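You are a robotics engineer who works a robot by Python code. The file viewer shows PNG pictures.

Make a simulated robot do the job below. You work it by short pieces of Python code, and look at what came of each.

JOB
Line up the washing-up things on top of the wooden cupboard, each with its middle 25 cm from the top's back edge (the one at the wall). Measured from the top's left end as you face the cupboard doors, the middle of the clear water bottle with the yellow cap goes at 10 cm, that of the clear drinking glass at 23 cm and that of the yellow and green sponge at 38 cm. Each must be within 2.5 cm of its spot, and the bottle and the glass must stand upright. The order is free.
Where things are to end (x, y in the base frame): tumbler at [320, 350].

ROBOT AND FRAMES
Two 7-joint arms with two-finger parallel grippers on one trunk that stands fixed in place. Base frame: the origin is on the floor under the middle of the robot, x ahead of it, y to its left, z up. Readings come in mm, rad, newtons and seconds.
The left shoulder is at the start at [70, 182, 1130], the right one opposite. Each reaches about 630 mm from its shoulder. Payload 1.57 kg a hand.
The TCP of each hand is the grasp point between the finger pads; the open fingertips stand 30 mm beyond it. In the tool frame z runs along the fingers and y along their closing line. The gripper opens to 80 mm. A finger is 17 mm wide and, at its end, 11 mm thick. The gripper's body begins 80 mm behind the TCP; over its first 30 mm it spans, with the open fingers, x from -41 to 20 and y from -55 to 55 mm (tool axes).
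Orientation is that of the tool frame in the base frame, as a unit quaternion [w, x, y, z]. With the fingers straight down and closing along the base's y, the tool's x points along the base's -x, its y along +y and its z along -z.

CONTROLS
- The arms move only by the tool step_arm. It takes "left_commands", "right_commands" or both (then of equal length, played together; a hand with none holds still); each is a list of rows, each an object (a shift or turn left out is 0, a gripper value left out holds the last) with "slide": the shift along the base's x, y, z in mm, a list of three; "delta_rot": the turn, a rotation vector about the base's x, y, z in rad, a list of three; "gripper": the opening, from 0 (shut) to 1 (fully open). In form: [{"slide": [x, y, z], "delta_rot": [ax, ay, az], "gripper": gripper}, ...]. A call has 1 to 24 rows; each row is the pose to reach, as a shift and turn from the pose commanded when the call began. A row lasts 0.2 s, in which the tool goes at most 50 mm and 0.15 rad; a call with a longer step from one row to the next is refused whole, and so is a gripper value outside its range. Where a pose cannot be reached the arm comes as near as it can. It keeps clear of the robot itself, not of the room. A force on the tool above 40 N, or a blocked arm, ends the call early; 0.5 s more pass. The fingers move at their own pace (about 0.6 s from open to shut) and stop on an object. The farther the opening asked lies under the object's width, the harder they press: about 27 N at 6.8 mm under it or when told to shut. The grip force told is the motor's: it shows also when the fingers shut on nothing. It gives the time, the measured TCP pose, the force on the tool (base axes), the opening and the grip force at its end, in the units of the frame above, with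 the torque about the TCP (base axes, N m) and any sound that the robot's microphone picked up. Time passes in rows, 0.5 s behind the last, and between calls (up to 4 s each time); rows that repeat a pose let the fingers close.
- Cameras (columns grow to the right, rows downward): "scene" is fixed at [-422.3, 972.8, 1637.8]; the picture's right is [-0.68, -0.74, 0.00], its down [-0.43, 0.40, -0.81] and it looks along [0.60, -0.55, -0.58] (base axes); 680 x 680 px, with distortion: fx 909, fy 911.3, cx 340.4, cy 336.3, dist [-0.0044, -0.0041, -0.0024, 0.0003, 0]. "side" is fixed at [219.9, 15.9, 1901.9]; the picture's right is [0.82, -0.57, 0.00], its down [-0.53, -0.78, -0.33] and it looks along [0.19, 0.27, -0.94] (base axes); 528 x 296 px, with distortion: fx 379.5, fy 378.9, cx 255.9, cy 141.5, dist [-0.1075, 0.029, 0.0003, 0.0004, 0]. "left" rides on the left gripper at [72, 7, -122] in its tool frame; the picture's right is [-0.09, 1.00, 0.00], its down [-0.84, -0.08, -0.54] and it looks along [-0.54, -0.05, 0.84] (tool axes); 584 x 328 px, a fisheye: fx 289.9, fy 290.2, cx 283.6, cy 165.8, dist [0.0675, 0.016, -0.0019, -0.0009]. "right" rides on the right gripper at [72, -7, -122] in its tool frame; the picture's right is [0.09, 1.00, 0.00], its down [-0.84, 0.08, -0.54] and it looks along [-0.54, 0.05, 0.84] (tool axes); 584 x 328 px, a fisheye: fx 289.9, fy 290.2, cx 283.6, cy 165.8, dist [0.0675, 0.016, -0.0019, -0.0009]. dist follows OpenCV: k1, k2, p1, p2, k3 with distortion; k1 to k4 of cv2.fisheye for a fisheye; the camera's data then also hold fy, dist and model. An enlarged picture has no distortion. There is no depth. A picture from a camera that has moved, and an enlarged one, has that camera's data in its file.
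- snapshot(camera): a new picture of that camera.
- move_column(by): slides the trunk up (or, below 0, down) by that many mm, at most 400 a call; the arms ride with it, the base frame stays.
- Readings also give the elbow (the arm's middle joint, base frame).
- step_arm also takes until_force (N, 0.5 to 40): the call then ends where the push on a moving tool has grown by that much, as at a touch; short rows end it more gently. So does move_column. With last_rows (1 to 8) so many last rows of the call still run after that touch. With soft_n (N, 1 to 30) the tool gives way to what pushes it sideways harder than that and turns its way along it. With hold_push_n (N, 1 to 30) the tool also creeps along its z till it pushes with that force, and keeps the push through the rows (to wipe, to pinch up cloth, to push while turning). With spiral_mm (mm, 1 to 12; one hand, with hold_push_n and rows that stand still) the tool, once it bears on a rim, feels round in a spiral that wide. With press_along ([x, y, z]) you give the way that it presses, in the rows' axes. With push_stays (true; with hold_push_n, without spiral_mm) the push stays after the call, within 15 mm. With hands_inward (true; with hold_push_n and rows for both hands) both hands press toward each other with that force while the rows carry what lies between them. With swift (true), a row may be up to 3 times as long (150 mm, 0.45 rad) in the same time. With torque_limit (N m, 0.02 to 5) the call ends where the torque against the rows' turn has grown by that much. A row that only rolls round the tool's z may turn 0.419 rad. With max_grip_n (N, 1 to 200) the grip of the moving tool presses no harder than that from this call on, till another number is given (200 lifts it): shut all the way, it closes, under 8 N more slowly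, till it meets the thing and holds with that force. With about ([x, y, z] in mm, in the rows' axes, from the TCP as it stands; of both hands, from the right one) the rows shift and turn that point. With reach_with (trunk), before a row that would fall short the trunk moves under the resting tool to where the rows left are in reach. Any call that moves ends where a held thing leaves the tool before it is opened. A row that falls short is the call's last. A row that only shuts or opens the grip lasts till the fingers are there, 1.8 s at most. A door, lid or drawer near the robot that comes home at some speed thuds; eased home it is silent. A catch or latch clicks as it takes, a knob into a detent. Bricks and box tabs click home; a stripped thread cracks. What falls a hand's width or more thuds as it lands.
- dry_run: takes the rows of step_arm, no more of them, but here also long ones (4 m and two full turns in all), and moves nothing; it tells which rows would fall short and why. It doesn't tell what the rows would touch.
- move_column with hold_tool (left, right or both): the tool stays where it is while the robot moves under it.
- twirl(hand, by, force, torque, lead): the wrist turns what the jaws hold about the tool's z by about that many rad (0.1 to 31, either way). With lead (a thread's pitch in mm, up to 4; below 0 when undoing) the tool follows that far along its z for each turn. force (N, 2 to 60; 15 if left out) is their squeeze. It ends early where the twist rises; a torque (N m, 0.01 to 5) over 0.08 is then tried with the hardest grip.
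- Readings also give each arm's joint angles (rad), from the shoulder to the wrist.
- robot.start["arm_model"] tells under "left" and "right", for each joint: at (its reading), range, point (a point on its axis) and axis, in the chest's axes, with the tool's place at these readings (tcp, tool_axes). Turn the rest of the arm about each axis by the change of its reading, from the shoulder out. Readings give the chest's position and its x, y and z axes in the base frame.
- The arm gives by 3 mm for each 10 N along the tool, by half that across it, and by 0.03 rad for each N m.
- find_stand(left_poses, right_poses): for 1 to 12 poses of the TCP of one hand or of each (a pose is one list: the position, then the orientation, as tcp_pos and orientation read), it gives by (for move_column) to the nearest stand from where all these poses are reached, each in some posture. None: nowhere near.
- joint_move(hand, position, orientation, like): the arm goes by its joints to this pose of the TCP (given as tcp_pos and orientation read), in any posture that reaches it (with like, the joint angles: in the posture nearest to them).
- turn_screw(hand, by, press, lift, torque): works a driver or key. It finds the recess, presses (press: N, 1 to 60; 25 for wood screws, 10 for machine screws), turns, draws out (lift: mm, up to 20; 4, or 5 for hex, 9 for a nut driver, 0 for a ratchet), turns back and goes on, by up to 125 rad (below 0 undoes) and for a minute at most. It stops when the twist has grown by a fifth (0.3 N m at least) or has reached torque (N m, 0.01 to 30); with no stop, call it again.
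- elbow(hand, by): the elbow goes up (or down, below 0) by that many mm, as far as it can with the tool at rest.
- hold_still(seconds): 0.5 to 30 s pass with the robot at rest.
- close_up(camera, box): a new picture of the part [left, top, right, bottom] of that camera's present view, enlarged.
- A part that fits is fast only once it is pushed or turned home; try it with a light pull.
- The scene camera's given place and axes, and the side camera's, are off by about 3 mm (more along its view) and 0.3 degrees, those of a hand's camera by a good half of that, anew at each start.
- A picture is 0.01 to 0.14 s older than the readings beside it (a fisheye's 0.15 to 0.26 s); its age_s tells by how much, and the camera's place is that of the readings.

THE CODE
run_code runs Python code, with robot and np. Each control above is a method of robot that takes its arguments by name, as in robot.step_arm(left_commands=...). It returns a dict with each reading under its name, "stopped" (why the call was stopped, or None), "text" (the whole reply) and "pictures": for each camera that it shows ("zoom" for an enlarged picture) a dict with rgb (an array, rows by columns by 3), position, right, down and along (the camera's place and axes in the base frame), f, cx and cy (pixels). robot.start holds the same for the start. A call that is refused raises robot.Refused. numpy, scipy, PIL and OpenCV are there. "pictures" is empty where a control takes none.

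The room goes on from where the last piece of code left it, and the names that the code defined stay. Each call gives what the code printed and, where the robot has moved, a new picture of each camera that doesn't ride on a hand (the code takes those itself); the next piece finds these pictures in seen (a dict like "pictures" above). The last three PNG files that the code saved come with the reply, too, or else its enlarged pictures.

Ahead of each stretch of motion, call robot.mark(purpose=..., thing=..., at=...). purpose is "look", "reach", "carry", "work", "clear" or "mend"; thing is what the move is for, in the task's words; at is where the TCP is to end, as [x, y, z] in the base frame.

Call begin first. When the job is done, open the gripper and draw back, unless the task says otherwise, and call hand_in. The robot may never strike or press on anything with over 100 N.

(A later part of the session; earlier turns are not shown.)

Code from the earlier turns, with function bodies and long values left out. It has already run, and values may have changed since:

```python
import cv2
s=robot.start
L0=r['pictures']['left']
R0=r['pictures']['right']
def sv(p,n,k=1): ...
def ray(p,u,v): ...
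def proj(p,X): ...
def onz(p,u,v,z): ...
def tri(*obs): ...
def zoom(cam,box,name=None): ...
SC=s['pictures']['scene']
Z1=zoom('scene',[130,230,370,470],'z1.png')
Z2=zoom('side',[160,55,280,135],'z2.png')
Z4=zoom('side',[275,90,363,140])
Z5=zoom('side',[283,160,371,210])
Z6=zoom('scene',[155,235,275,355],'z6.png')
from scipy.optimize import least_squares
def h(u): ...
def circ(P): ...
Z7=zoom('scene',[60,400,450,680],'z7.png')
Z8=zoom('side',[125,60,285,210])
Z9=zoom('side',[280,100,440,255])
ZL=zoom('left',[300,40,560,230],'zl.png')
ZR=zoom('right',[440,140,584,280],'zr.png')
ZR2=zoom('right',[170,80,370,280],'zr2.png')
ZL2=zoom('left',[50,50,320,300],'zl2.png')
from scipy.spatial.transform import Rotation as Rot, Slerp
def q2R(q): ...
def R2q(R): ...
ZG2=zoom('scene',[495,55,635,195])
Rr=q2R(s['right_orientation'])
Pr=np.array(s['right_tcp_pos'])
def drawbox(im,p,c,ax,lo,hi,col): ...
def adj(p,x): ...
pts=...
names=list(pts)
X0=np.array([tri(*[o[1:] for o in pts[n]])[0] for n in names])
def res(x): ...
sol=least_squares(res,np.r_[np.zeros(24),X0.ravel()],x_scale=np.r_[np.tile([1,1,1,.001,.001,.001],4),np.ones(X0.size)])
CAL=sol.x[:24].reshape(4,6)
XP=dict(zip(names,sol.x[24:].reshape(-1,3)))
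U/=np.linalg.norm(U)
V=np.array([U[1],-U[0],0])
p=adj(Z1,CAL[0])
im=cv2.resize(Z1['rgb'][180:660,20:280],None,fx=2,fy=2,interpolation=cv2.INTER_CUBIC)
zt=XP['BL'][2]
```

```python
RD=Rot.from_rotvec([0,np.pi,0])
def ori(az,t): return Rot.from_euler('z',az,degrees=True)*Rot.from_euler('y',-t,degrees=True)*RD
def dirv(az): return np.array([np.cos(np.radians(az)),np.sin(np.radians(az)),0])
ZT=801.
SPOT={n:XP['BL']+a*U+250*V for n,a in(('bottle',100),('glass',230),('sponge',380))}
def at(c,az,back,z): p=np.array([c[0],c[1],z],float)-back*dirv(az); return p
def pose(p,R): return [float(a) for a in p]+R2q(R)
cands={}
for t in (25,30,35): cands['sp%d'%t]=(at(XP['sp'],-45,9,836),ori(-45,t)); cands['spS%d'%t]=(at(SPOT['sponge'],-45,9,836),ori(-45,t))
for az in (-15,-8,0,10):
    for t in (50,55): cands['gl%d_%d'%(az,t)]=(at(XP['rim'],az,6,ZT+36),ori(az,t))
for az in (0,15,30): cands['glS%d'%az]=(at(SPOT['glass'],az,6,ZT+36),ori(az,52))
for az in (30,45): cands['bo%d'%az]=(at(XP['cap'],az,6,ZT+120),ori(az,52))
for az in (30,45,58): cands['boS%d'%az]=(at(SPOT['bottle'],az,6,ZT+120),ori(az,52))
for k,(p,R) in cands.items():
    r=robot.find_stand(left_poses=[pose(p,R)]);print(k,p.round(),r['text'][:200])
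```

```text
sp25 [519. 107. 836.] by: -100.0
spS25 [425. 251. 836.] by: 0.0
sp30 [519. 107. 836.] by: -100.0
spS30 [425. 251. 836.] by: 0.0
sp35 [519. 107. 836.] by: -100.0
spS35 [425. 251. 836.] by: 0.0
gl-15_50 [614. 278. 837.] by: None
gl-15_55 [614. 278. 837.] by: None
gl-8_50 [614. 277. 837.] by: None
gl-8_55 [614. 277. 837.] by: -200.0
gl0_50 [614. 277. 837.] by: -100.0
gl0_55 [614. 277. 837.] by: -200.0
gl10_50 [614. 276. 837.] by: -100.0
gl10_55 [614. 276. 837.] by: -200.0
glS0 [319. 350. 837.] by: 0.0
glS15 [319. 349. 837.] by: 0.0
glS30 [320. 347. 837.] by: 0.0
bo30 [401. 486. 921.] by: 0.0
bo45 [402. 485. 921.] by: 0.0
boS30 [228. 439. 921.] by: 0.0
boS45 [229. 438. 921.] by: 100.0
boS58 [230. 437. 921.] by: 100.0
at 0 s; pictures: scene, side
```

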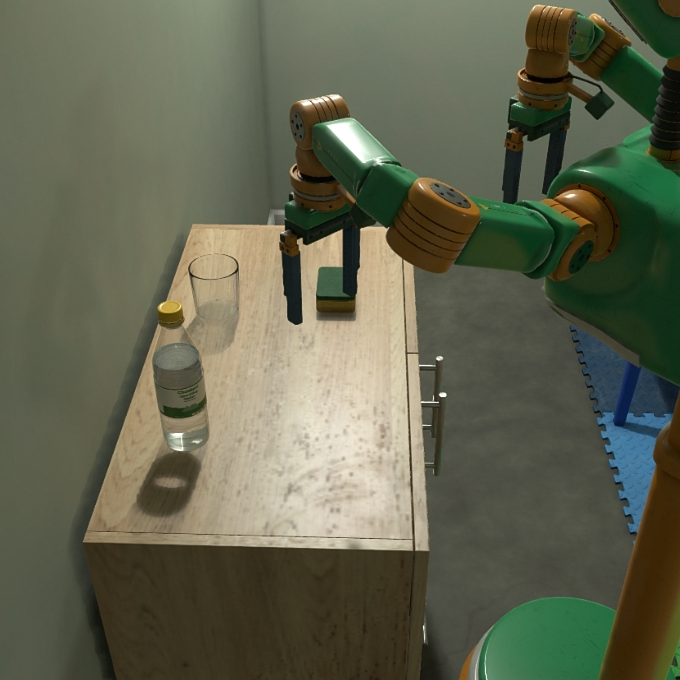

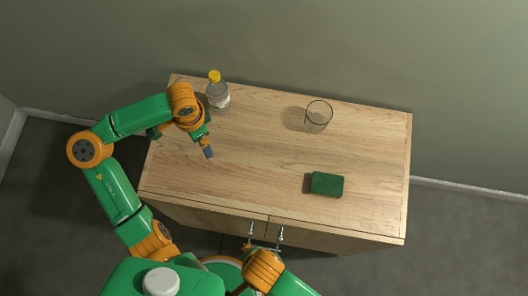

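```python
AM=s['arm_model']['left'];Q0=np.array(AM['at']);PT=np.array(AM['point']);AX=np.array(AM['axis']);AX/=np.linalg.norm(AX,axis=1)[:,None];RG=np.array(AM['range'])
CH=np.array(s['chest position']);CA=np.array(s['chest axes'])
def fk(q,dz=0):
    R=np.eye(3);t=np.zeros(3);P=[]
    for i in range(7):
        P.append(R@PT[i]+t)
        Ri=Rot.from_rotvec(AX[i]*(q[i]-Q0[i])).as_matrix()
        t=t+R@(PT[i]-Ri@PT[i]);R=R@Ri
    P.append(R@np.array(AM['tcp'])+t)
    return np.array(P)@CA+CH+[0,0,dz],CA.T@R@np.array(AM['tool_axes']).T
P,R=fk(Q0);print(P.round(),R.round(3))
for e in (0.035,.2,.3,.5,.7,1,2,2.5):
    q=Q0.copy();q[3]=e;P,_=fk(q);print(e,np.linalg.norm(P[5]-P[1]).round(1))
import itertools
CAMP=np.array([72,7,-122.]);CAMA=np.array([[-.09,1,0],[-.84,-.08,-.54],[-.54,-.05,.84]])
CAMBOX=np.array([CAMP+np.array(k)@CAMA for k in itertools.product((-14,14),(-14,14),(-27,1))])
def uv(P): P=np.atleast_2d(P)-XP['BL'];return np.c_[P@U,P@V,P[:,2]]
print('glass',uv(XP['rim']),'bottle',uv(XP['cap']),'sponge',uv(XP['sp']))
for az in (-10,-5,0,10):
  for t in (46,48,50,52,55):
    p=at(XP['rim'],az,9,ZT+38);R=ori(az,t);W=p+R.apply([0,0,-210]);cb=uv(p+R.apply(CAMBOX))
    print(az,t,'reach',[np.linalg.norm(W-[70,182,1130+dz]).round() for dz in(-100,-130,-160)],'W',W.round(),'cam',cb.min(0).round(),cb.max(0).round())
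```

```text
[[  70.  129. 1130.]
 [  70.  182. 1130.]
 [  66.  242. 1156.]
 [  78.  382. 1221.]
 [ 144.  385. 1239.]
 [ 275.  349. 1257.]
 [ 275.  349. 1202.]
 [ 276.  350. 1047.]] [[-1.    -0.002  0.002]
 [-0.002  1.     0.002]
 [-0.002  0.002 -1.   ]]
0.035 420.6
0.2 422.3
0.3 421.9
0.5 418.0
0.7 409.9
1 390.1
2 265.0
2.5 175.7
glass [[490.99748102  93.99545165  91.55786467]] bottle [[189.31114247  94.53565368 216.30583882]] sponge [[548.44597773 285.57842457  28.12933657]]
-10 46 reach [np.float64(414.0), np.float64(411.0), np.float64(411.0)] W [463. 304. 985.] cam [334. 159.  55.] [378. 199.  90.]
-10 48 reach [np.float64(410.0), np.float64(407.0), np.float64(407.0)] W [458. 305. 980.] cam [333. 160.  51.] [376. 199.  84.]
-10 50 reach [np.float64(406.0), np.float64(403.0), np.float64(403.0)] W [453. 306. 974.] cam [333. 161.  46.] [375. 200.  79.]
-10 52 reach [np.float64(403.0), np.float64(400.0), np.float64(398.0)] W [448. 307. 968.] cam [333. 161.  41.] [374. 200.  73.]
-10 55 reach [np.float64(399.0), np.float64(395.0), np.float64(393.0)] W [442. 308. 959.] cam [332. 161.  33.] [373. 201.  64.]
-5 46 reach [np.float64(408.0), np.float64(406.0), np.float64(406.0)] W [461. 291. 985.] cam [342. 170.  55.] [386. 211.  90.]
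-5 48 reach [np.float64(404.0), np.float64(401.0), np.float64(401.0)] W [456. 291. 980.] cam [341. 171.  51.] [385. 211.  84.]
-5 50 reach [np.float64(400.0), np.float64(397.0), np.float64(396.0)] W [451. 291. 974.] cam [341. 172.  46.] [384. 212.  79.]
-5 52 reach [np.float64(397.0), np.float64(393.0), np.float64(392.0)] W [446. 292. 968.] cam [340. 173.  41.] [383. 212.  73.]
-5 55 reach [np.float64(392.0), np.float64(388.0), np.float64(386.0)] W [440. 292. 959.] cam [340. 173.  33.] [382. 213.  64.]
0 46 reach [np.float64(404.0), np.float64(402.0), np.float64(402.0)] W [460. 277. 985.] cam [350. 180.  55.] [395. 222.  90.]
0 48 reach [np.float64(400.0), np.float64(397.0), np.float64(397.0)] W [455. 277. 980.] cam [350. 181.  51.] [394. 223.  84.]
0 50 reach [np.float64(396.0), np.float64(393.0), np.float64(392.0)] W [450. 277. 974.] cam [350. 182.  46.] [393. 223.  79.]
0 52 reach [np.float64(392.0), np.float64(389.0), np.float64(387.0)] W [446. 277. 968.] cam [349. 183.  41.] [392. 223.  73.]
0 55 reach [np.float64(388.0), np.float64(383.0), np.float64(381.0)] W [439. 277. 959.] cam [349. 184.  33.] [391. 224.  64.]
10 46 reach [np.float64(401.0), np.float64(398.0), np.float64(398.0)] W [463. 249. 985.] cam [371. 199.  55.] [415. 241.  90.]
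10 48 reach [np.float64(396.0), np.float64(394.0), np.float64(393.0)] W [458. 248. 980.] cam [371. 200.  51.] [414. 242.  84.]
10 50 reach [np.float64(392.0), np.float64(389.0), np.float64(388.0)] W [453. 247. 974.] cam [370. 201.  46.] [413. 242.  79.]
10 52 reach [np.float64(389.0), np.float64(385.0), np.float64(384.0)] W [448. 246. 968.] cam [370. 202.  41.] [413. 243.  73.]
10 55 reach [np.float64(384.0), np.float64(379.0), np.float64(377.0)] W [442. 245. 959.] cam [370. 203.  33.] [412. 243.  64.]
at 0 s; pictures: none, as the robot has not moved
```

```python
from scipy.interpolate import CubicSpline, PchipInterpolator
ST=dict(s)
def upd(r,show=True):
    global ST
    ST.update({k:v for k,v in r.items() if k!='pictures'})
    if show:
        print('stopped',r.get('stopped'),'|',*[f"{k[5:] if k.startswith('left_') else k}={np.round(r[k],3).tolist()}" for k in ('time','left_tcp_pos','left_orientation','left_wrist_force','left_ft_torque','left_opening','left_gripper_force','left_joint angles','left_elbow','chest position') if k in r])
        for l in r['text'].splitlines():
            if not l.startswith(('left_','right_','time','chest','trunk')): print('  >',l)
    return r
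def cur(): return np.array(ST['left_tcp_pos'],float),q2R(ST['left_orientation'])
def path(wps,step=32,rstep=.11,blend=30,start=None,ramp=2.5,maxn=24):
    """wps: list of (pos,R). corners rounded, eased ends. rows relative to the present pose"""
    p0,R0_=start or cur()
    P=np.array([p0]+[w[0] for w in wps],float);Rs=[R0_]+[w[1] for w in wps]
    L=np.array([max(np.linalg.norm(P[i+1]-P[i])/step,(Rs[i+1]*Rs[i].inv()).magnitude()/rstep,1e-3) for i in range(len(wps))])
    S=np.r_[0,np.cumsum(L)];sl=Slerp(S,Rot.concatenate(Rs))
    lin=lambda x:np.stack([np.interp(x,S,P[:,k]) for k in range(3)],-1)
    n=2
    while True:
        k=np.arange(n)+.5;v=np.minimum(1,np.minimum(k,n-k)/ramp)
        if v.sum()>=S[-1]:break
        n+=1
    assert n<=maxn,n
    xs=np.minimum(np.cumsum(v)/v.sum()*S[-1],S[-1]);rows=[]
    for x in xs:
        w=min(blend/step,x,S[-1]-x);p=lin(np.linspace(x-w,x+w,15)).mean(0)
        rows.append({'slide':(p-p0).round(2).tolist(),'delta_rot':(sl(x)*R0_.inv()).as_rotvec().round(5).tolist()})
    return rows
def go(rows,**k): return upd(robot.step_arm(left_commands=rows,**k))
def dry(rows): print(len(rows),'rows:',robot.dry_run(left_commands=rows)['text'])
Rsp=ori(-45,32);Gsp=at(XP['sp'],-45,9,ZT+35)
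print(robot.find_stand(left_poses=[pose(Gsp,Rsp),pose(at(SPOT['sponge'],-45,9,836),Rsp),pose(at(XP['rim'],3,9,ZT+35),ori(3,50))])['text'])
robot.mark(purpose='reach',thing='yellow and green sponge',at=Gsp.round().tolist())
upd(robot.move_column(by=-100))
PRE=Gsp+[0,0,60]-25*dirv(-45)
rows=path([(PRE+[0,0,22]-25*dirv(-45),Rsp),(PRE,Rsp)]);dry(rows)
dry(path([(PRE+[0,0,22]-25*dirv(-45),Rsp),(PRE,Rsp),(Gsp,Rsp)]))
```

```text
by: -100.0
stopped None | time=1.7 tcp_pos=[277.3, 351.4, 946.3] orientation=[0.0, -0.001, 1.0, 0.0] wrist_force=[0.3, -0.1, 0.0] ft_torque=[-0.02, 0.0, -0.01] opening=80.0 gripper_force=0.1 joint angles=[0.154, 1.976, 0.093, 1.817, 2.023, -1.705, 0.265] elbow=[78.2, 384.1, 1122.2] chest position=[0.9, 1.9, 1030.4]
13 rows: every row is in reach
15 rows: left hand would fall short: row 13, 14, 15 (row 13: joint 1, 2 at its end (1 is at the shoulder); short by 11.0 mm and 0.0 rad; another posture of the arm reaches the last pose; with reach_with the robot looks for a place from which the rows are in reach)
at 2 s; pictures: scene, side
```

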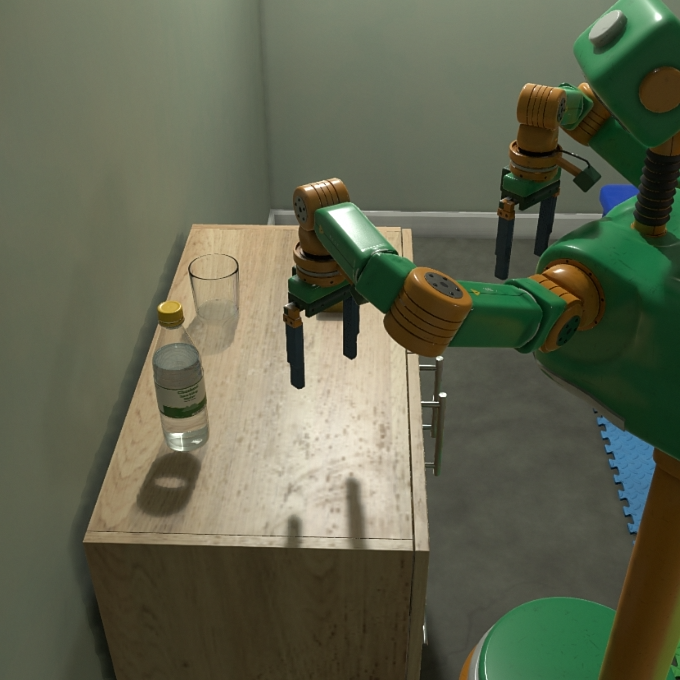

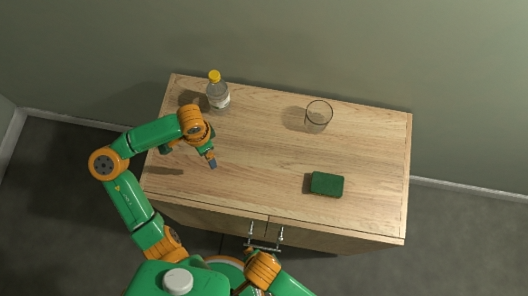

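```python
L1=robot.snapshot(camera='left')['pictures']['left']
ZL3=zoom('left',[380,0,584,200],'zl3.png')
def ik(p,R,q0,dz,w=.02,qp=None,ez=None):
    Rm=R.as_matrix();qp=q0 if qp is None else qp
    def f(q):
        P,Rq=fk(q,dz);r=np.r_[P[7]-p,200*Rot.from_matrix(Rq@Rm.T).as_rotvec(),w*(q-qp)*10]
        return r if ez is None else np.r_[r,.02*(P[3,2]-ez)]
    so=least_squares(f,np.clip(q0,RG[:,0]+.04,RG[:,1]-.04),bounds=(RG[:,0]+.03,RG[:,1]-.03))
    return so.x,np.linalg.norm(so.fun[:6])
qc=np.array(ST['left_joint angles'])
np.set_printoptions(suppress=True,linewidth=160)
PRE=Gsp+[0,0,70]-35*dirv(-45)
for ez in (960,1000,1050,1100):
    q,e=ik(PRE,Rsp,np.array([1.4,.5,1.,1.1,2,-1.3,.3]),-100,w=.005,ez=ez);print(ez,q.round(2),round(e,2),fk(q,-100)[0][3].round())
    for a in np.linspace(0,1,7):
        P,R=fk(qc+a*(q-qc),-100);print('    ',P[7].round(),'z',R[:,2].round(2),'wrist',P[5].round(),'elb',P[3].round())
```

```text
960 [ 1.12  0.4  -0.41  1.39  0.98 -1.78 -0.28] 0.0 [263. 259. 960.]
     [276. 350. 947.] z [ 0.  0. -1.] wrist [ 275.  349. 1157.] elb [  78.  382. 1121.]
     [301. 363. 922.] z [ 0.13 -0.1  -0.99] wrist [ 274.  385. 1130.] elb [  81.  398. 1067.]
     [335. 356. 895.] z [ 0.22 -0.2  -0.95] wrist [ 289.  398. 1095.] elb [ 102.  398. 1016.]
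     [378. 327. 873.] z [ 0.28 -0.28 -0.92] wrist [ 320.  386. 1066.] elb [138. 383. 975.]
     [424. 276. 865.] z [ 0.31 -0.34 -0.89] wrist [ 358.  348. 1051.] elb [182. 353. 951.]
     [466. 209. 877.] z [ 0.34 -0.37 -0.86] wrist [ 395.  288. 1058.] elb [226. 311. 947.]
     [494. 132. 906.] z [ 0.37 -0.37 -0.85] wrist [ 416.  210. 1084.] elb [263. 259. 960.]
1000 [ 1.33  0.64 -0.9   1.39  1.35 -1.48 -0.16] 0.0 [ 253.  298. 1000.]
     [276. 350. 947.] z [ 0.  0. -1.] wrist [ 275.  349. 1157.] elb [  78.  382. 1121.]
     [299. 358. 921.] z [ 0.12 -0.14 -0.98] wrist [ 273.  387. 1127.] elb [  78.  397. 1074.]
     [333. 346. 893.] z [ 0.21 -0.26 -0.94] wrist [ 289.  399. 1091.] elb [  96.  400. 1030.]
     [376. 312. 873.] z [ 0.26 -0.35 -0.9 ] wrist [ 321.  385. 1062.] elb [129. 390. 996.]
     [421. 261. 868.] z [ 0.29 -0.4  -0.87] wrist [ 360.  345. 1050.] elb [172. 369. 979.]
     [463. 199. 879.] z [ 0.32 -0.41 -0.85] wrist [ 395.  285. 1059.] elb [216. 338. 981.]
     [494. 132. 906.] z [ 0.37 -0.37 -0.85] wrist [ 416.  210. 1084.] elb [ 253.  298. 1000.]
1050 [ 1.67  0.74 -1.48  1.39  1.69 -1.18 -0.14] 0.0 [ 244.  313. 1050.]
     [276. 350. 947.] z [ 0.  0. -1.] wrist [ 275.  349. 1157.] elb [  78.  382. 1121.]
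     [299. 351. 917.] z [ 0.13 -0.19 -0.97] wrist [ 272.  391. 1121.] elb [  74.  397. 1075.]
     [335. 329. 888.] z [ 0.22 -0.34 -0.91] wrist [ 290.  401. 1080.] elb [  92.  400. 1034.]
     [380. 287. 871.] z [ 0.26 -0.45 -0.86] wrist [ 325.  381. 1051.] elb [ 128.  392. 1007.]
     [424. 232. 869.] z [ 0.27 -0.49 -0.83] wrist [ 366.  335. 1043.] elb [ 171.  374. 1001.]
     [462. 177. 882.] z [ 0.3  -0.47 -0.83] wrist [ 399.  275. 1056.] elb [ 213.  347. 1016.]
     [494. 132. 906.] z [ 0.37 -0.37 -0.85] wrist [ 416.  210. 1084.] elb [ 244.  313. 1050.]
1100 [ 2.02  0.69 -2.06  1.39  2.07 -0.91 -0.24] 0.0 [ 237.  305. 1100.]
     [276. 350. 947.] z [ 0.  0. -1.] wrist [ 275.  349. 1157.] elb [  78.  382. 1121.]
     [300. 338. 910.] z [ 0.13 -0.27 -0.95] wrist [ 272.  395. 1110.] elb [  73.  397. 1072.]
     [340. 298. 881.] z [ 0.21 -0.48 -0.85] wrist [ 296.  398. 1060.] elb [  96.  400. 1030.]
     [384. 239. 869.] z [ 0.22 -0.6  -0.77] wrist [ 337.  365. 1030.] elb [ 137.  390. 1009.]
     [422. 179. 870.] z [ 0.21 -0.63 -0.75] wrist [ 378.  310. 1028.] elb [ 184.  369. 1016.]
     [456. 137. 880.] z [ 0.24 -0.55 -0.8 ] wrist [ 405.  253. 1048.] elb [ 221.  340. 1049.]
     [494. 132. 906.] z [ 0.37 -0.37 -0.85] wrist [ 416.  210. 1084.] elb [ 237.  305. 1100.]
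at 2 s; pictures: zl3.png
```

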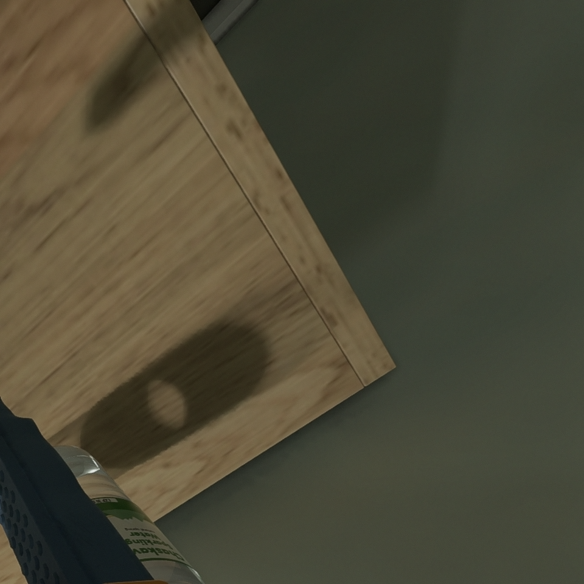

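```python
q,e=ik(PRE,Rsp,np.array([1.4,.5,1.,1.1,2,-1.3,.3]),-100,w=.005,ez=1045)
upd(robot.joint_move(hand='left',position=PRE.round(1).tolist(),orientation=R2q(Rsp),like=q.round(3).tolist()))
L2=robot.snapshot(camera='left')['pictures']['left']
def big(p,k=2): return cv2.resize(p['rgb'],None,fx=k,fy=k,interpolation=cv2.INTER_CUBIC)
def scaled(p,k=2):
    q=dict(p);q['f']=p['f']*k;q['fy']=p.get('fy',p['f'])*k;q['cx']=(p['cx']+.5)*k-.5;q['cy']=(p['cy']+.5)*k-.5;return q
im=big(L2);drawbox(im,scaled(L2),np.r_[XP['sp'][:2],ZT],[U,V,np.array([0,0,1.])],[-47,-32.5,0],[47,32.5,29],(255,0,0))
p,R=cur()
for sg in(1,-1): drawbox(im,scaled(L2),p,R.as_matrix().T,[-8.5,40*sg,-40],[8.5,51*sg,30],(0,255,255))
sv(im,'l2.png')
dry(path([(Gsp,Rsp)]))
```

```text
stopped None | time=5.1 tcp_pos=[495.0, 132.4, 905.2] orientation=[0.253, 0.367, 0.889, -0.107] wrist_force=[0.4, 0.0, 0.2] ft_torque=[-0.01, 0.01, -0.02] opening=80.0 gripper_force=0.0 joint angles=[1.634, 0.74, -1.395, 1.403, 1.649, -1.241, -0.119] elbow=[246.5, 313.7, 1039.2] chest position=[1.9, 2.0, 1025.7]
5 rows: every row is in reach
at 5 s; pictures: scene, side, l2.png
```

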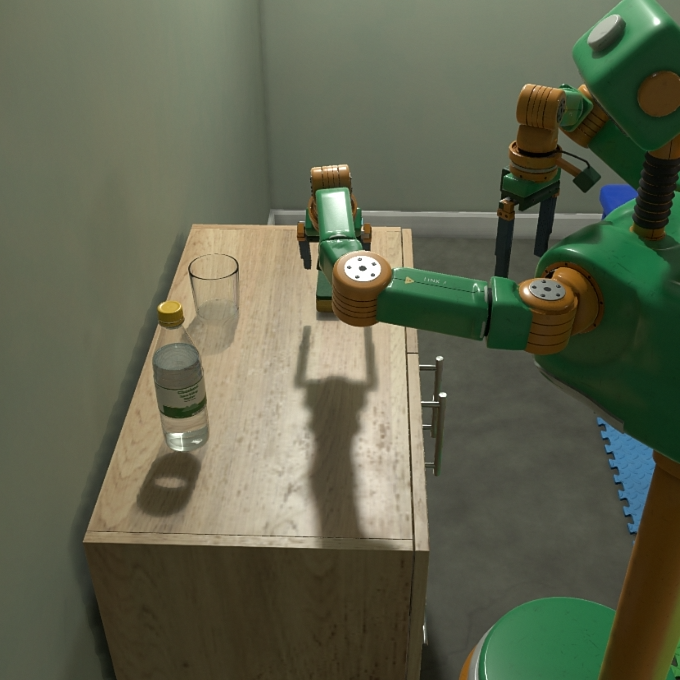

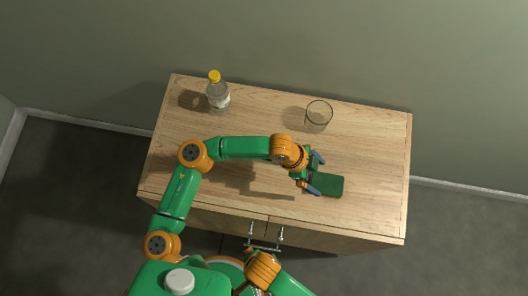

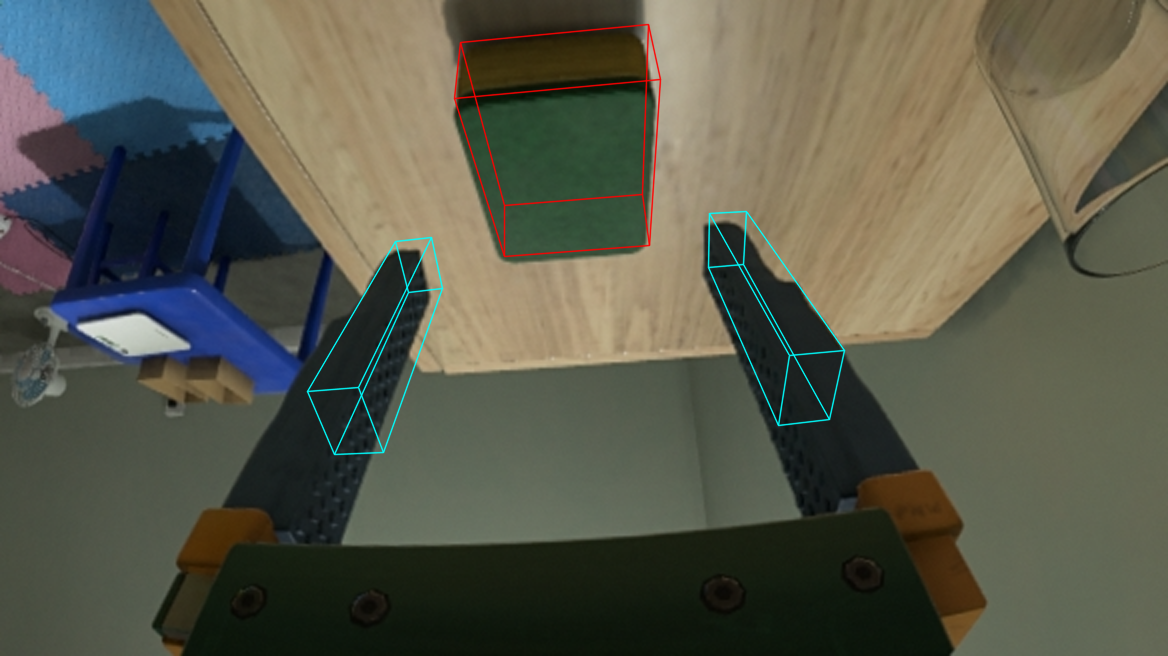

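```python
P2=cur()
ZF=zoom('left',[160,0,410,250]);sv(ZF,'zf.png',2)
ZGl=zoom('left',[440,0,584,144],'zgl.png')
ZC=zoom('left',[400,120,500,220],'zc.png')
```

```text
at 5 s; pictures: zf.png, zgl.png, zc.png
```

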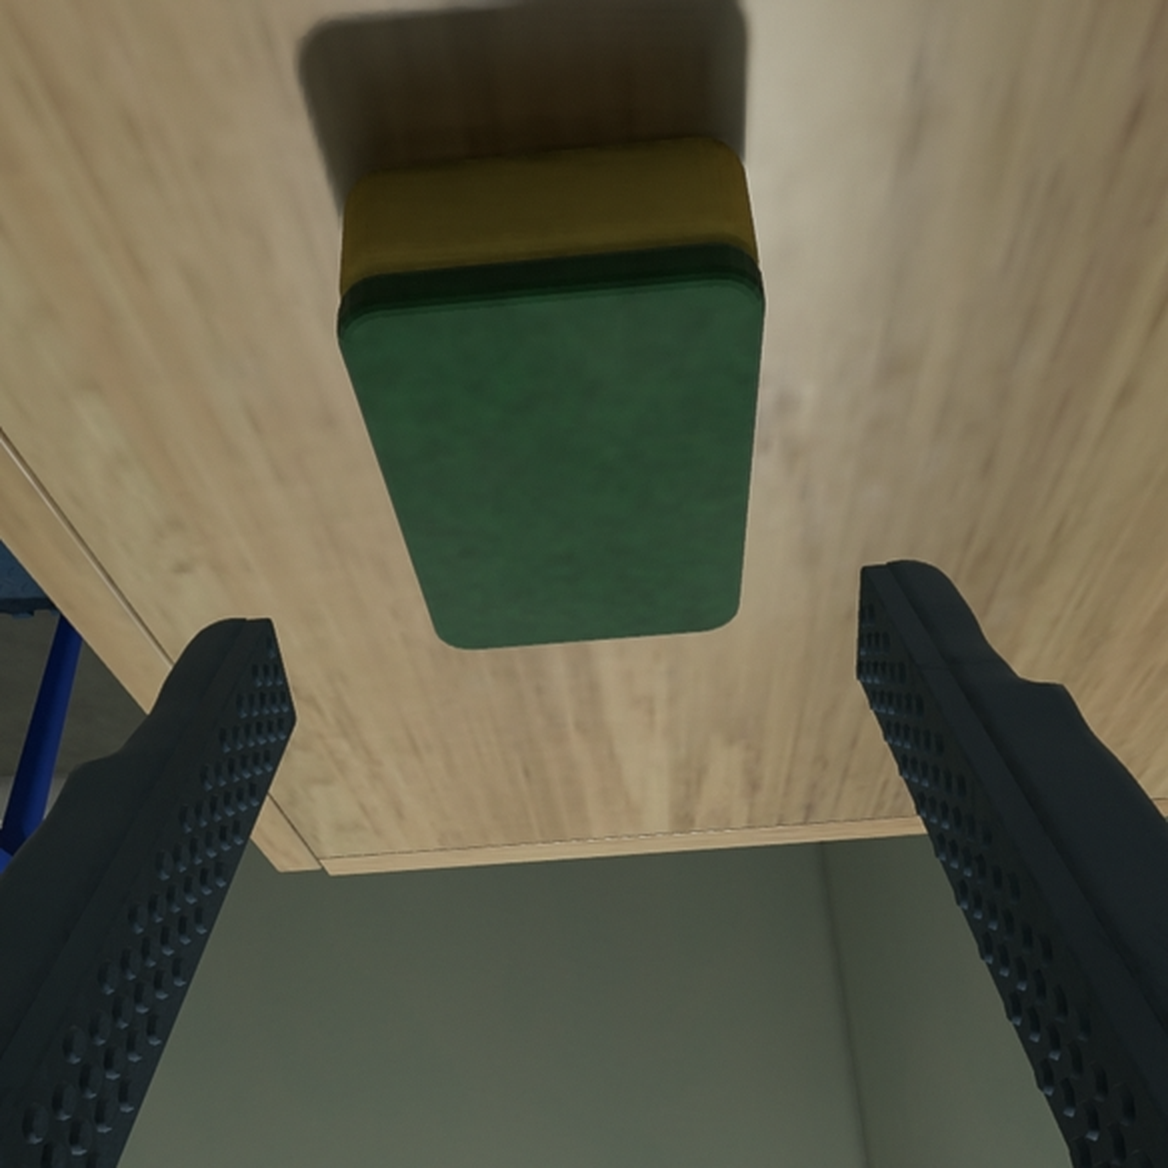

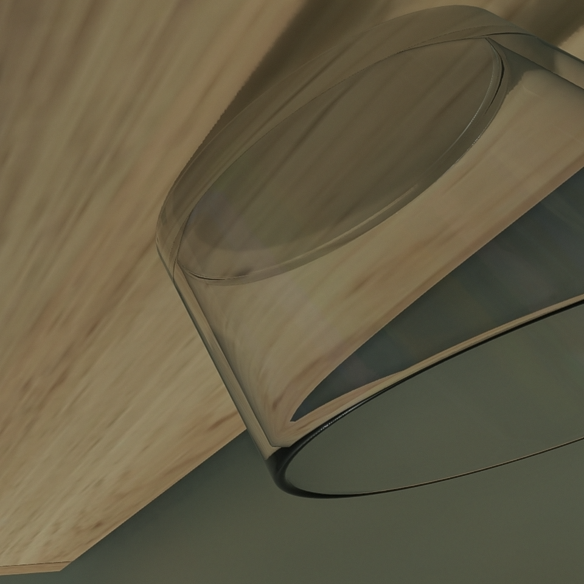

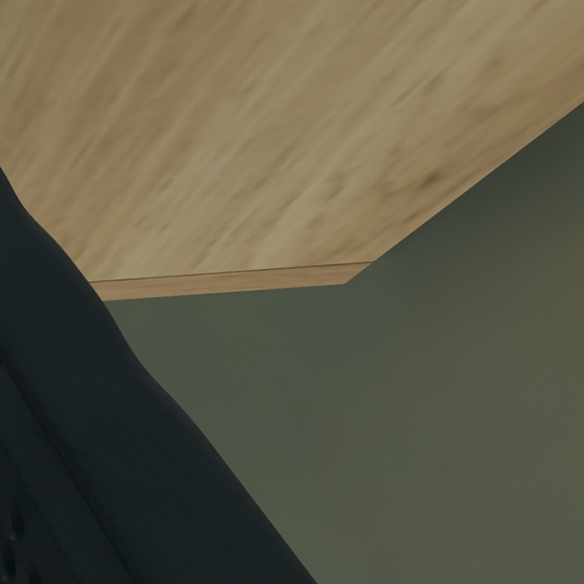

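```python
def adj(p,x):
    A=np.array([p['right'],p['down'],p['along']]).T
    R=Rot.from_rotvec(A@x[3:6]);q=dict(p)
    q['position']=np.array(p['position'])+A@x[:3]
    for k in('right','down','along'): q[k]=R.apply(np.array(p[k]))
    return q
print(ZF['along'],L2['along'],P2[1].inv().apply(ZF['position']-P2[0]),q2R(s['left_orientation']).inv().apply(L0['position']-np.array(s['left_tcp_pos'])))
print(P2[1].inv().apply(ZF['along']),q2R(s['left_orientation']).inv().apply(L0['along']))
tips=[(271,619,1,-1),(296,719,-1,-1),(862,567,1,1),(857,676,-1,1)]
for u,v,a,b in tips:
    o,d=ray(ZF,h(u),h(v));o=P2[1].inv().apply(o-P2[0]);d=P2[1].inv().apply(d);print((o+d*(30-o[2])/d[2]).round(1))
pts['BL'].append((2,ZL3,397,368));pts['BR'].append((2,ZC,345,284));pts['FR'].append((2,ZF,h(330),h(876)))
# sponge top corners (edge lines extended)
pts['s1']=[(1,Z5,h(353),h(122)),(2,ZF,h(766),h(275))]
pts['s2']=[(1,Z5,h(731),h(188)),(2,ZF,h(738),h(628))]
pts['s3']=[(1,Z5,h(703),h(444)),(2,ZF,h(443),h(652))]
pts['s4']=[(1,Z5,h(320),h(376)),(2,ZF,h(330),h(311))]
def res(x):
    C=x[:24].reshape(4,6);X=x[24:].reshape(-1,3);r=[]
    for n,P in zip(names,X):
        for c,p,u,v in pts[n]:
            o,d=ray(adj(p,C[c]),u,v);e=(P-o)-d*((P-o)@d);r+=list(e/(0.7 if c<2 else 1.))
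    for c in range(4):
        k=1 if c<2 else .6
        r+=list(C[c,:3]/(np.array([2.5,2.5,4])*k))+list(C[c,3:]/(np.radians(.25)*k))
    zt=X[:5,2];r+=list((zt-zt.mean())/0.5)
    T=[]
    for u,v,a,b in tips:
        o,d=ray(adj(ZF,C[2]),h(u),h(v));o=P2[1].inv().apply(o-P2[0]);d=P2[1].inv().apply(d);T.append(o+d*(30-o[2])/d[2])
    T=np.mean(T,0);r+=[T[0]/1.,T[1]/.7]
    return np.array(r)
def bundle():
    global names,CAL,XP,U,V,SPOT
    names=list(pts);X0=np.array([tri(*[o[1:] for o in pts[n]])[0] for n in names])
    sol=least_squares(res,np.r_[np.zeros(24),X0.ravel()],x_scale=np.r_[np.tile([1,1,1,.001,.001,.001],4),np.ones(X0.size)])
    CAL=sol.x[:24].reshape(4,6);XP=dict(zip(names,sol.x[24:].reshape(-1,3)))
    print(sol.cost,CAL[:,:3].round(1),np.degrees(CAL[:,3:]).round(2))
    for n in names: print(n,XP[n].round(1))
    U=XP['BR']-XP['BL']+XP['FR']-XP['FL'];U[2]=0;U/=np.linalg.norm(U);V=np.array([U[1],-U[0],0])
    SPOT={n:XP['BL']+a*U+250*V for n,a in(('bottle',100),('glass',230),('sponge',380))};print(SPOT)
bundle();print(np.mean([XP['s%d'%i] for i in(1,2,3,4)],0))
```

```text
[ 0.6024 -0.6734 -0.4286] [ 0.6024 -0.6734 -0.4286] [  70.34330853    5.34481463 -122.79780903] [  69.98406002    8.03998406 -123.1       ]
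[-0.53952962 -0.04922909  0.8405567 ] [-0.53930072 -0.0501787   0.8406    ]
[  4.7 -44.2  30. ]
[-11.6 -44.2  30. ]
[ 4.9 39.  30. ]
[-12.1  38.9  30. ]
16.018331403289086 [[-0.3 -0.3 -2.8]
 [-2.4  0.  -3.6]
 [ 1.3 -2.2 -0.6]
 [ 1.2  0.8  1.7]] [[ 0.21  0.22  0.19]
 [ 0.04 -0.07 -0.09]
 [ 0.12  0.07 -0.1 ]
 [-0.    0.05  0.02]]
BL [338.  692.6 800.8]
FL [ 56.5 409.1 800.9]
FR [ 621.6 -153.7  800.9]
BR [904.1 128.8 800.6]
gap [336.8 127.  800.4]
cap [ 406.   491.2 1017.6]
hR [331.1  53.5 754.4]
hL [265.7 118.1 753.1]
rim [620.4 278.4 892.3]
sp [525.8 101.6 828.6]
s1 [513.5 157.6 834.1]
s2 [581.7  91.  831.7]
s3 [535.9  44.7 831.5]
s4 [469.  111.2 831. ]
{'bottle': array([232.43936346, 444.87209959, 800.83809776]), 'glass': array([324.54778681, 353.13313104, 800.83809776]), 'sponge': array([430.82673681, 247.28047503, 800.83809776])}
[525.05781959 101.13577613 832.06187263]
at 5 s; pictures: none, as the robot has not moved
```

```python
ZT=800.7
SPc=np.array([525.4,101.3,0])
Gsp=at(SPc,-45,9,ZT+35)
robot.mark(purpose='reach',thing='yellow and green sponge',at=Gsp.round().tolist())
rows=path([(Gsp,Rsp)],step=26)
rows.append(dict(rows[-1],gripper=0.0))
r=go(rows,max_grip_n=10)
L3=robot.snapshot(camera='left')['pictures']['left'];sv(L3,'l3.png',2)
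```

```text
stopped None | time=10.2 tcp_pos=[519.6, 105.1, 835.9] orientation=[0.256, 0.37, 0.887, -0.104] wrist_force=[0.5, -0.5, 1.8] ft_torque=[0.03, 0.01, 0.02] opening=47.5 gripper_force=6.0 joint angles=[1.464, 0.597, -1.429, 1.246, 1.541, -1.063, -0.168] elbow=[264.3, 286.0, 1006.3] chest position=[1.8, 1.8, 1025.7]
  > left joints allow a turn about the tool's z of: [2.793, -3.142]
at 10 s; pictures: scene, side, l3.png
```

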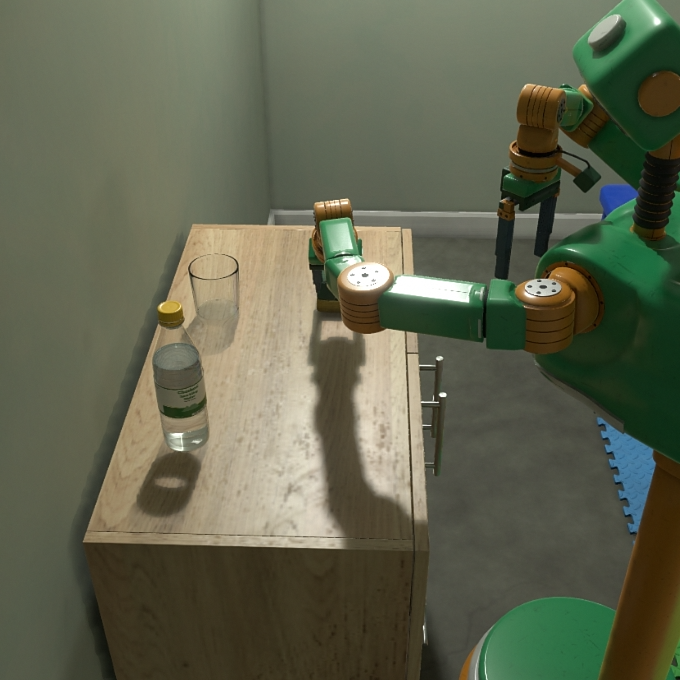

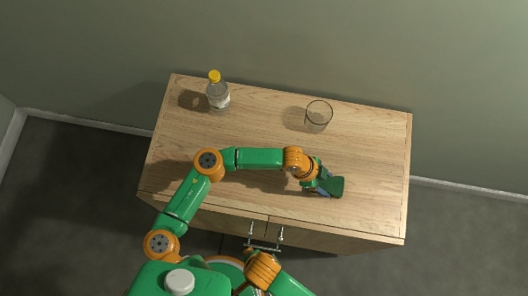

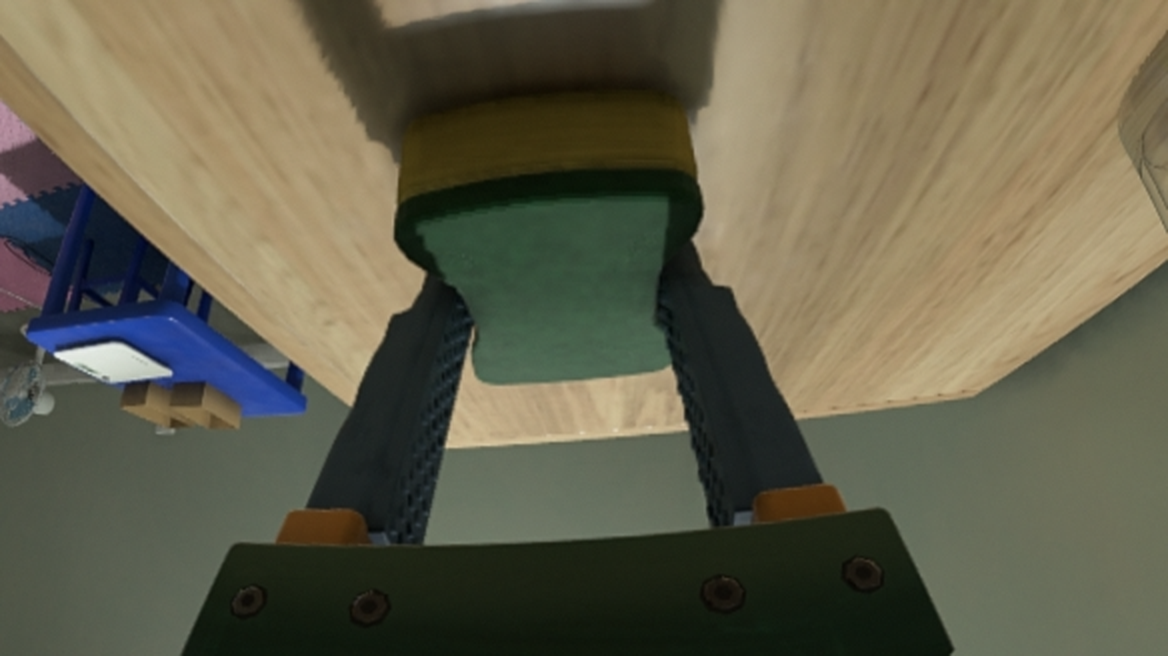

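```python
p,R=cur()
T=p+np.array([430-525.3,247-99.8,0])
robot.mark(purpose='carry',thing='yellow and green sponge',at=T.round().tolist())
d=T-p
rows=path([(p+[0,0,35]+.04*d,R),(T+[0,0,35]-.04*d,R),(T,R)],step=28,blend=20)
t=robot.dry_run(left_commands=rows)['text'];print(len(rows),t)
if t.startswith('every'):
    go(rows)
    L4=robot.snapshot(camera='left')['pictures']['left']
    im=big(L4);drawbox(im,scaled(adj(L4,CAL[2])),np.r_[SPOT['sponge'][:2],ZT],[U,V,np.array([0,0,1.])],[-47,-32.5,0],[47,32.5,30],(255,0,0));sv(im,'l4.png')
```

```text
11 every row is in reach
stopped None | time=13.4 tcp_pos=[424.7, 252.6, 837.0] orientation=[0.256, 0.371, 0.887, -0.104] wrist_force=[-0.8, 0.1, 0.1] ft_torque=[-0.03, -0.01, 0.0] opening=49.6 gripper_force=5.6 joint angles=[1.379, 1.306, -1.375, 1.707, 1.747, -1.072, -0.45] elbow=[149.1, 386.3, 1015.5] chest position=[3.1, 1.8, 1024.9]
  > left joints allow a turn about the tool's z of: [2.443, -3.491]
at 13 s; pictures: scene, side, l4.png
```

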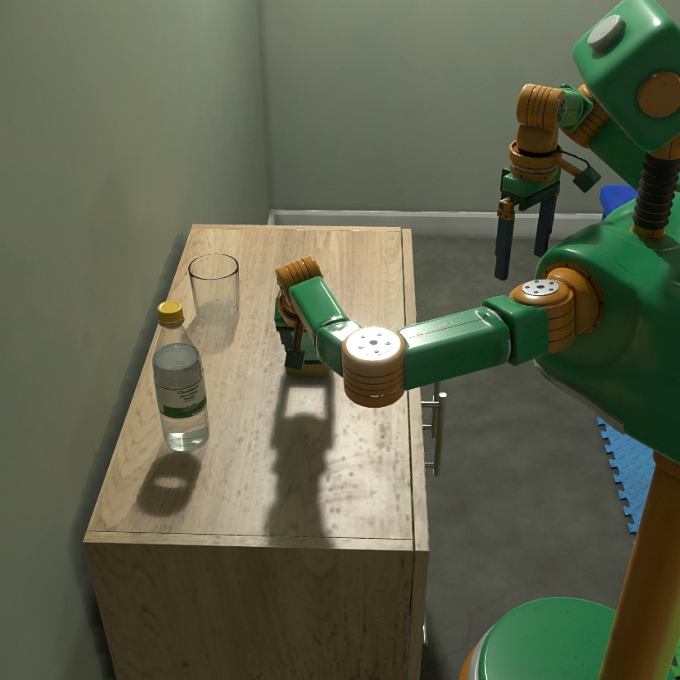

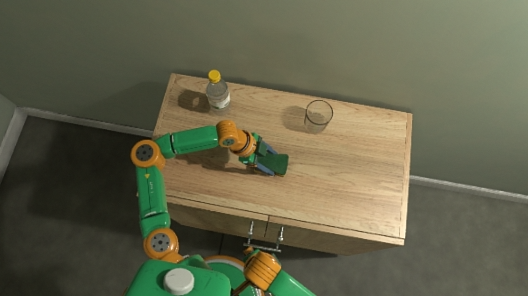

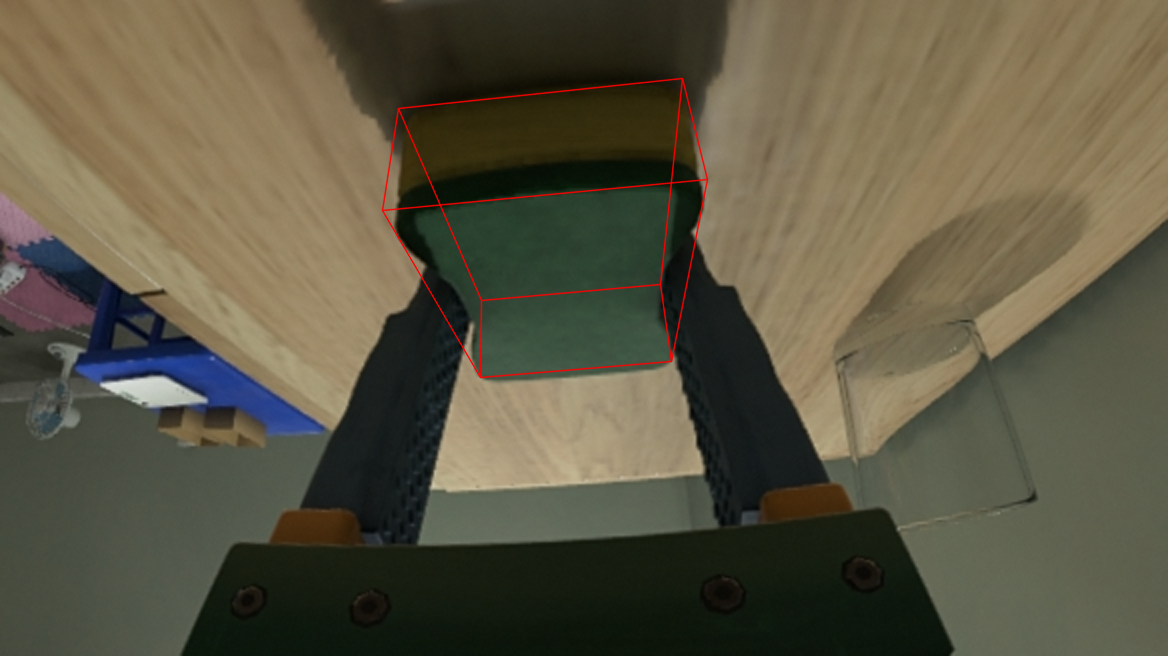

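```python
ZGa=zoom('left',[405,140,535,275]);Pa=cur()
p,R=cur()
Rgl=ori(0,50);GLc=XP['rim'].copy()
Ggl=at(GLc,0,9,ZT+35);PREg=Ggl-85*Rgl.apply([0,0,1])
up=p+[0,0,55]
rows=[{'gripper':1.0}]+path([(up,R),(PREg,Rgl)],step=30,blend=18)
t=robot.dry_run(left_commands=path([(up,R),(PREg,Rgl),(Ggl,Rgl),(Ggl+[-10,0,50],Rgl)],step=30,blend=18))['text'];print(len(rows),t)
if t.startswith('every'):
    robot.mark(purpose='clear',thing='yellow and green sponge',at=p.round().tolist())
    go(rows[:1])
    robot.mark(purpose='reach',thing='clear drinking glass',at=Ggl.round().tolist())
    go(rows[1:])
    L5=robot.snapshot(camera='left')['pictures']['left'];sv(L5,'l5.png',2)
    ZGb=zoom('left',[160,30,410,280]);sv(ZGb,'zgb.png',2);Pb=cur()
    sv(ZGa,'zga.png',2)
```

```text
13 every row is in reach
stopped None | time=13.9 tcp_pos=[424.9, 253.0, 837.5] orientation=[0.255, 0.369, 0.888, -0.104] wrist_force=[0.4, 0.1, 0.1] ft_torque=[0.03, 0.01, 0.0] opening=79.5 gripper_force=0.0 joint angles=[1.379, 1.304, -1.374, 1.702, 1.751, -1.075, -0.452] elbow=[149.1, 386.3, 1015.5] chest position=[3.1, 1.9, 1024.9]
  > left joints allow a turn about the tool's z of: [2.443, -3.491]
stopped None | time=16.6 tcp_pos=[546.5, 280.5, 887.0] orientation=[0.421, -0.002, 0.907, 0.0] wrist_force=[0.7, 0.7, 0.5] ft_torque=[0.0, 0.05, 0.05] opening=79.5 gripper_force=0.0 joint angles=[1.452, 1.051, -1.407, 1.587, 0.997, -0.906, 0.7] elbow=[198.2, 360.7, 1015.8] chest position=[3.5, 1.7, 1025.1]
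  > left joints allow a turn about the tool's z of: [4.014, -2.443]
at 17 s; pictures: scene, side, l5.png, zgb.png, zga.png
```

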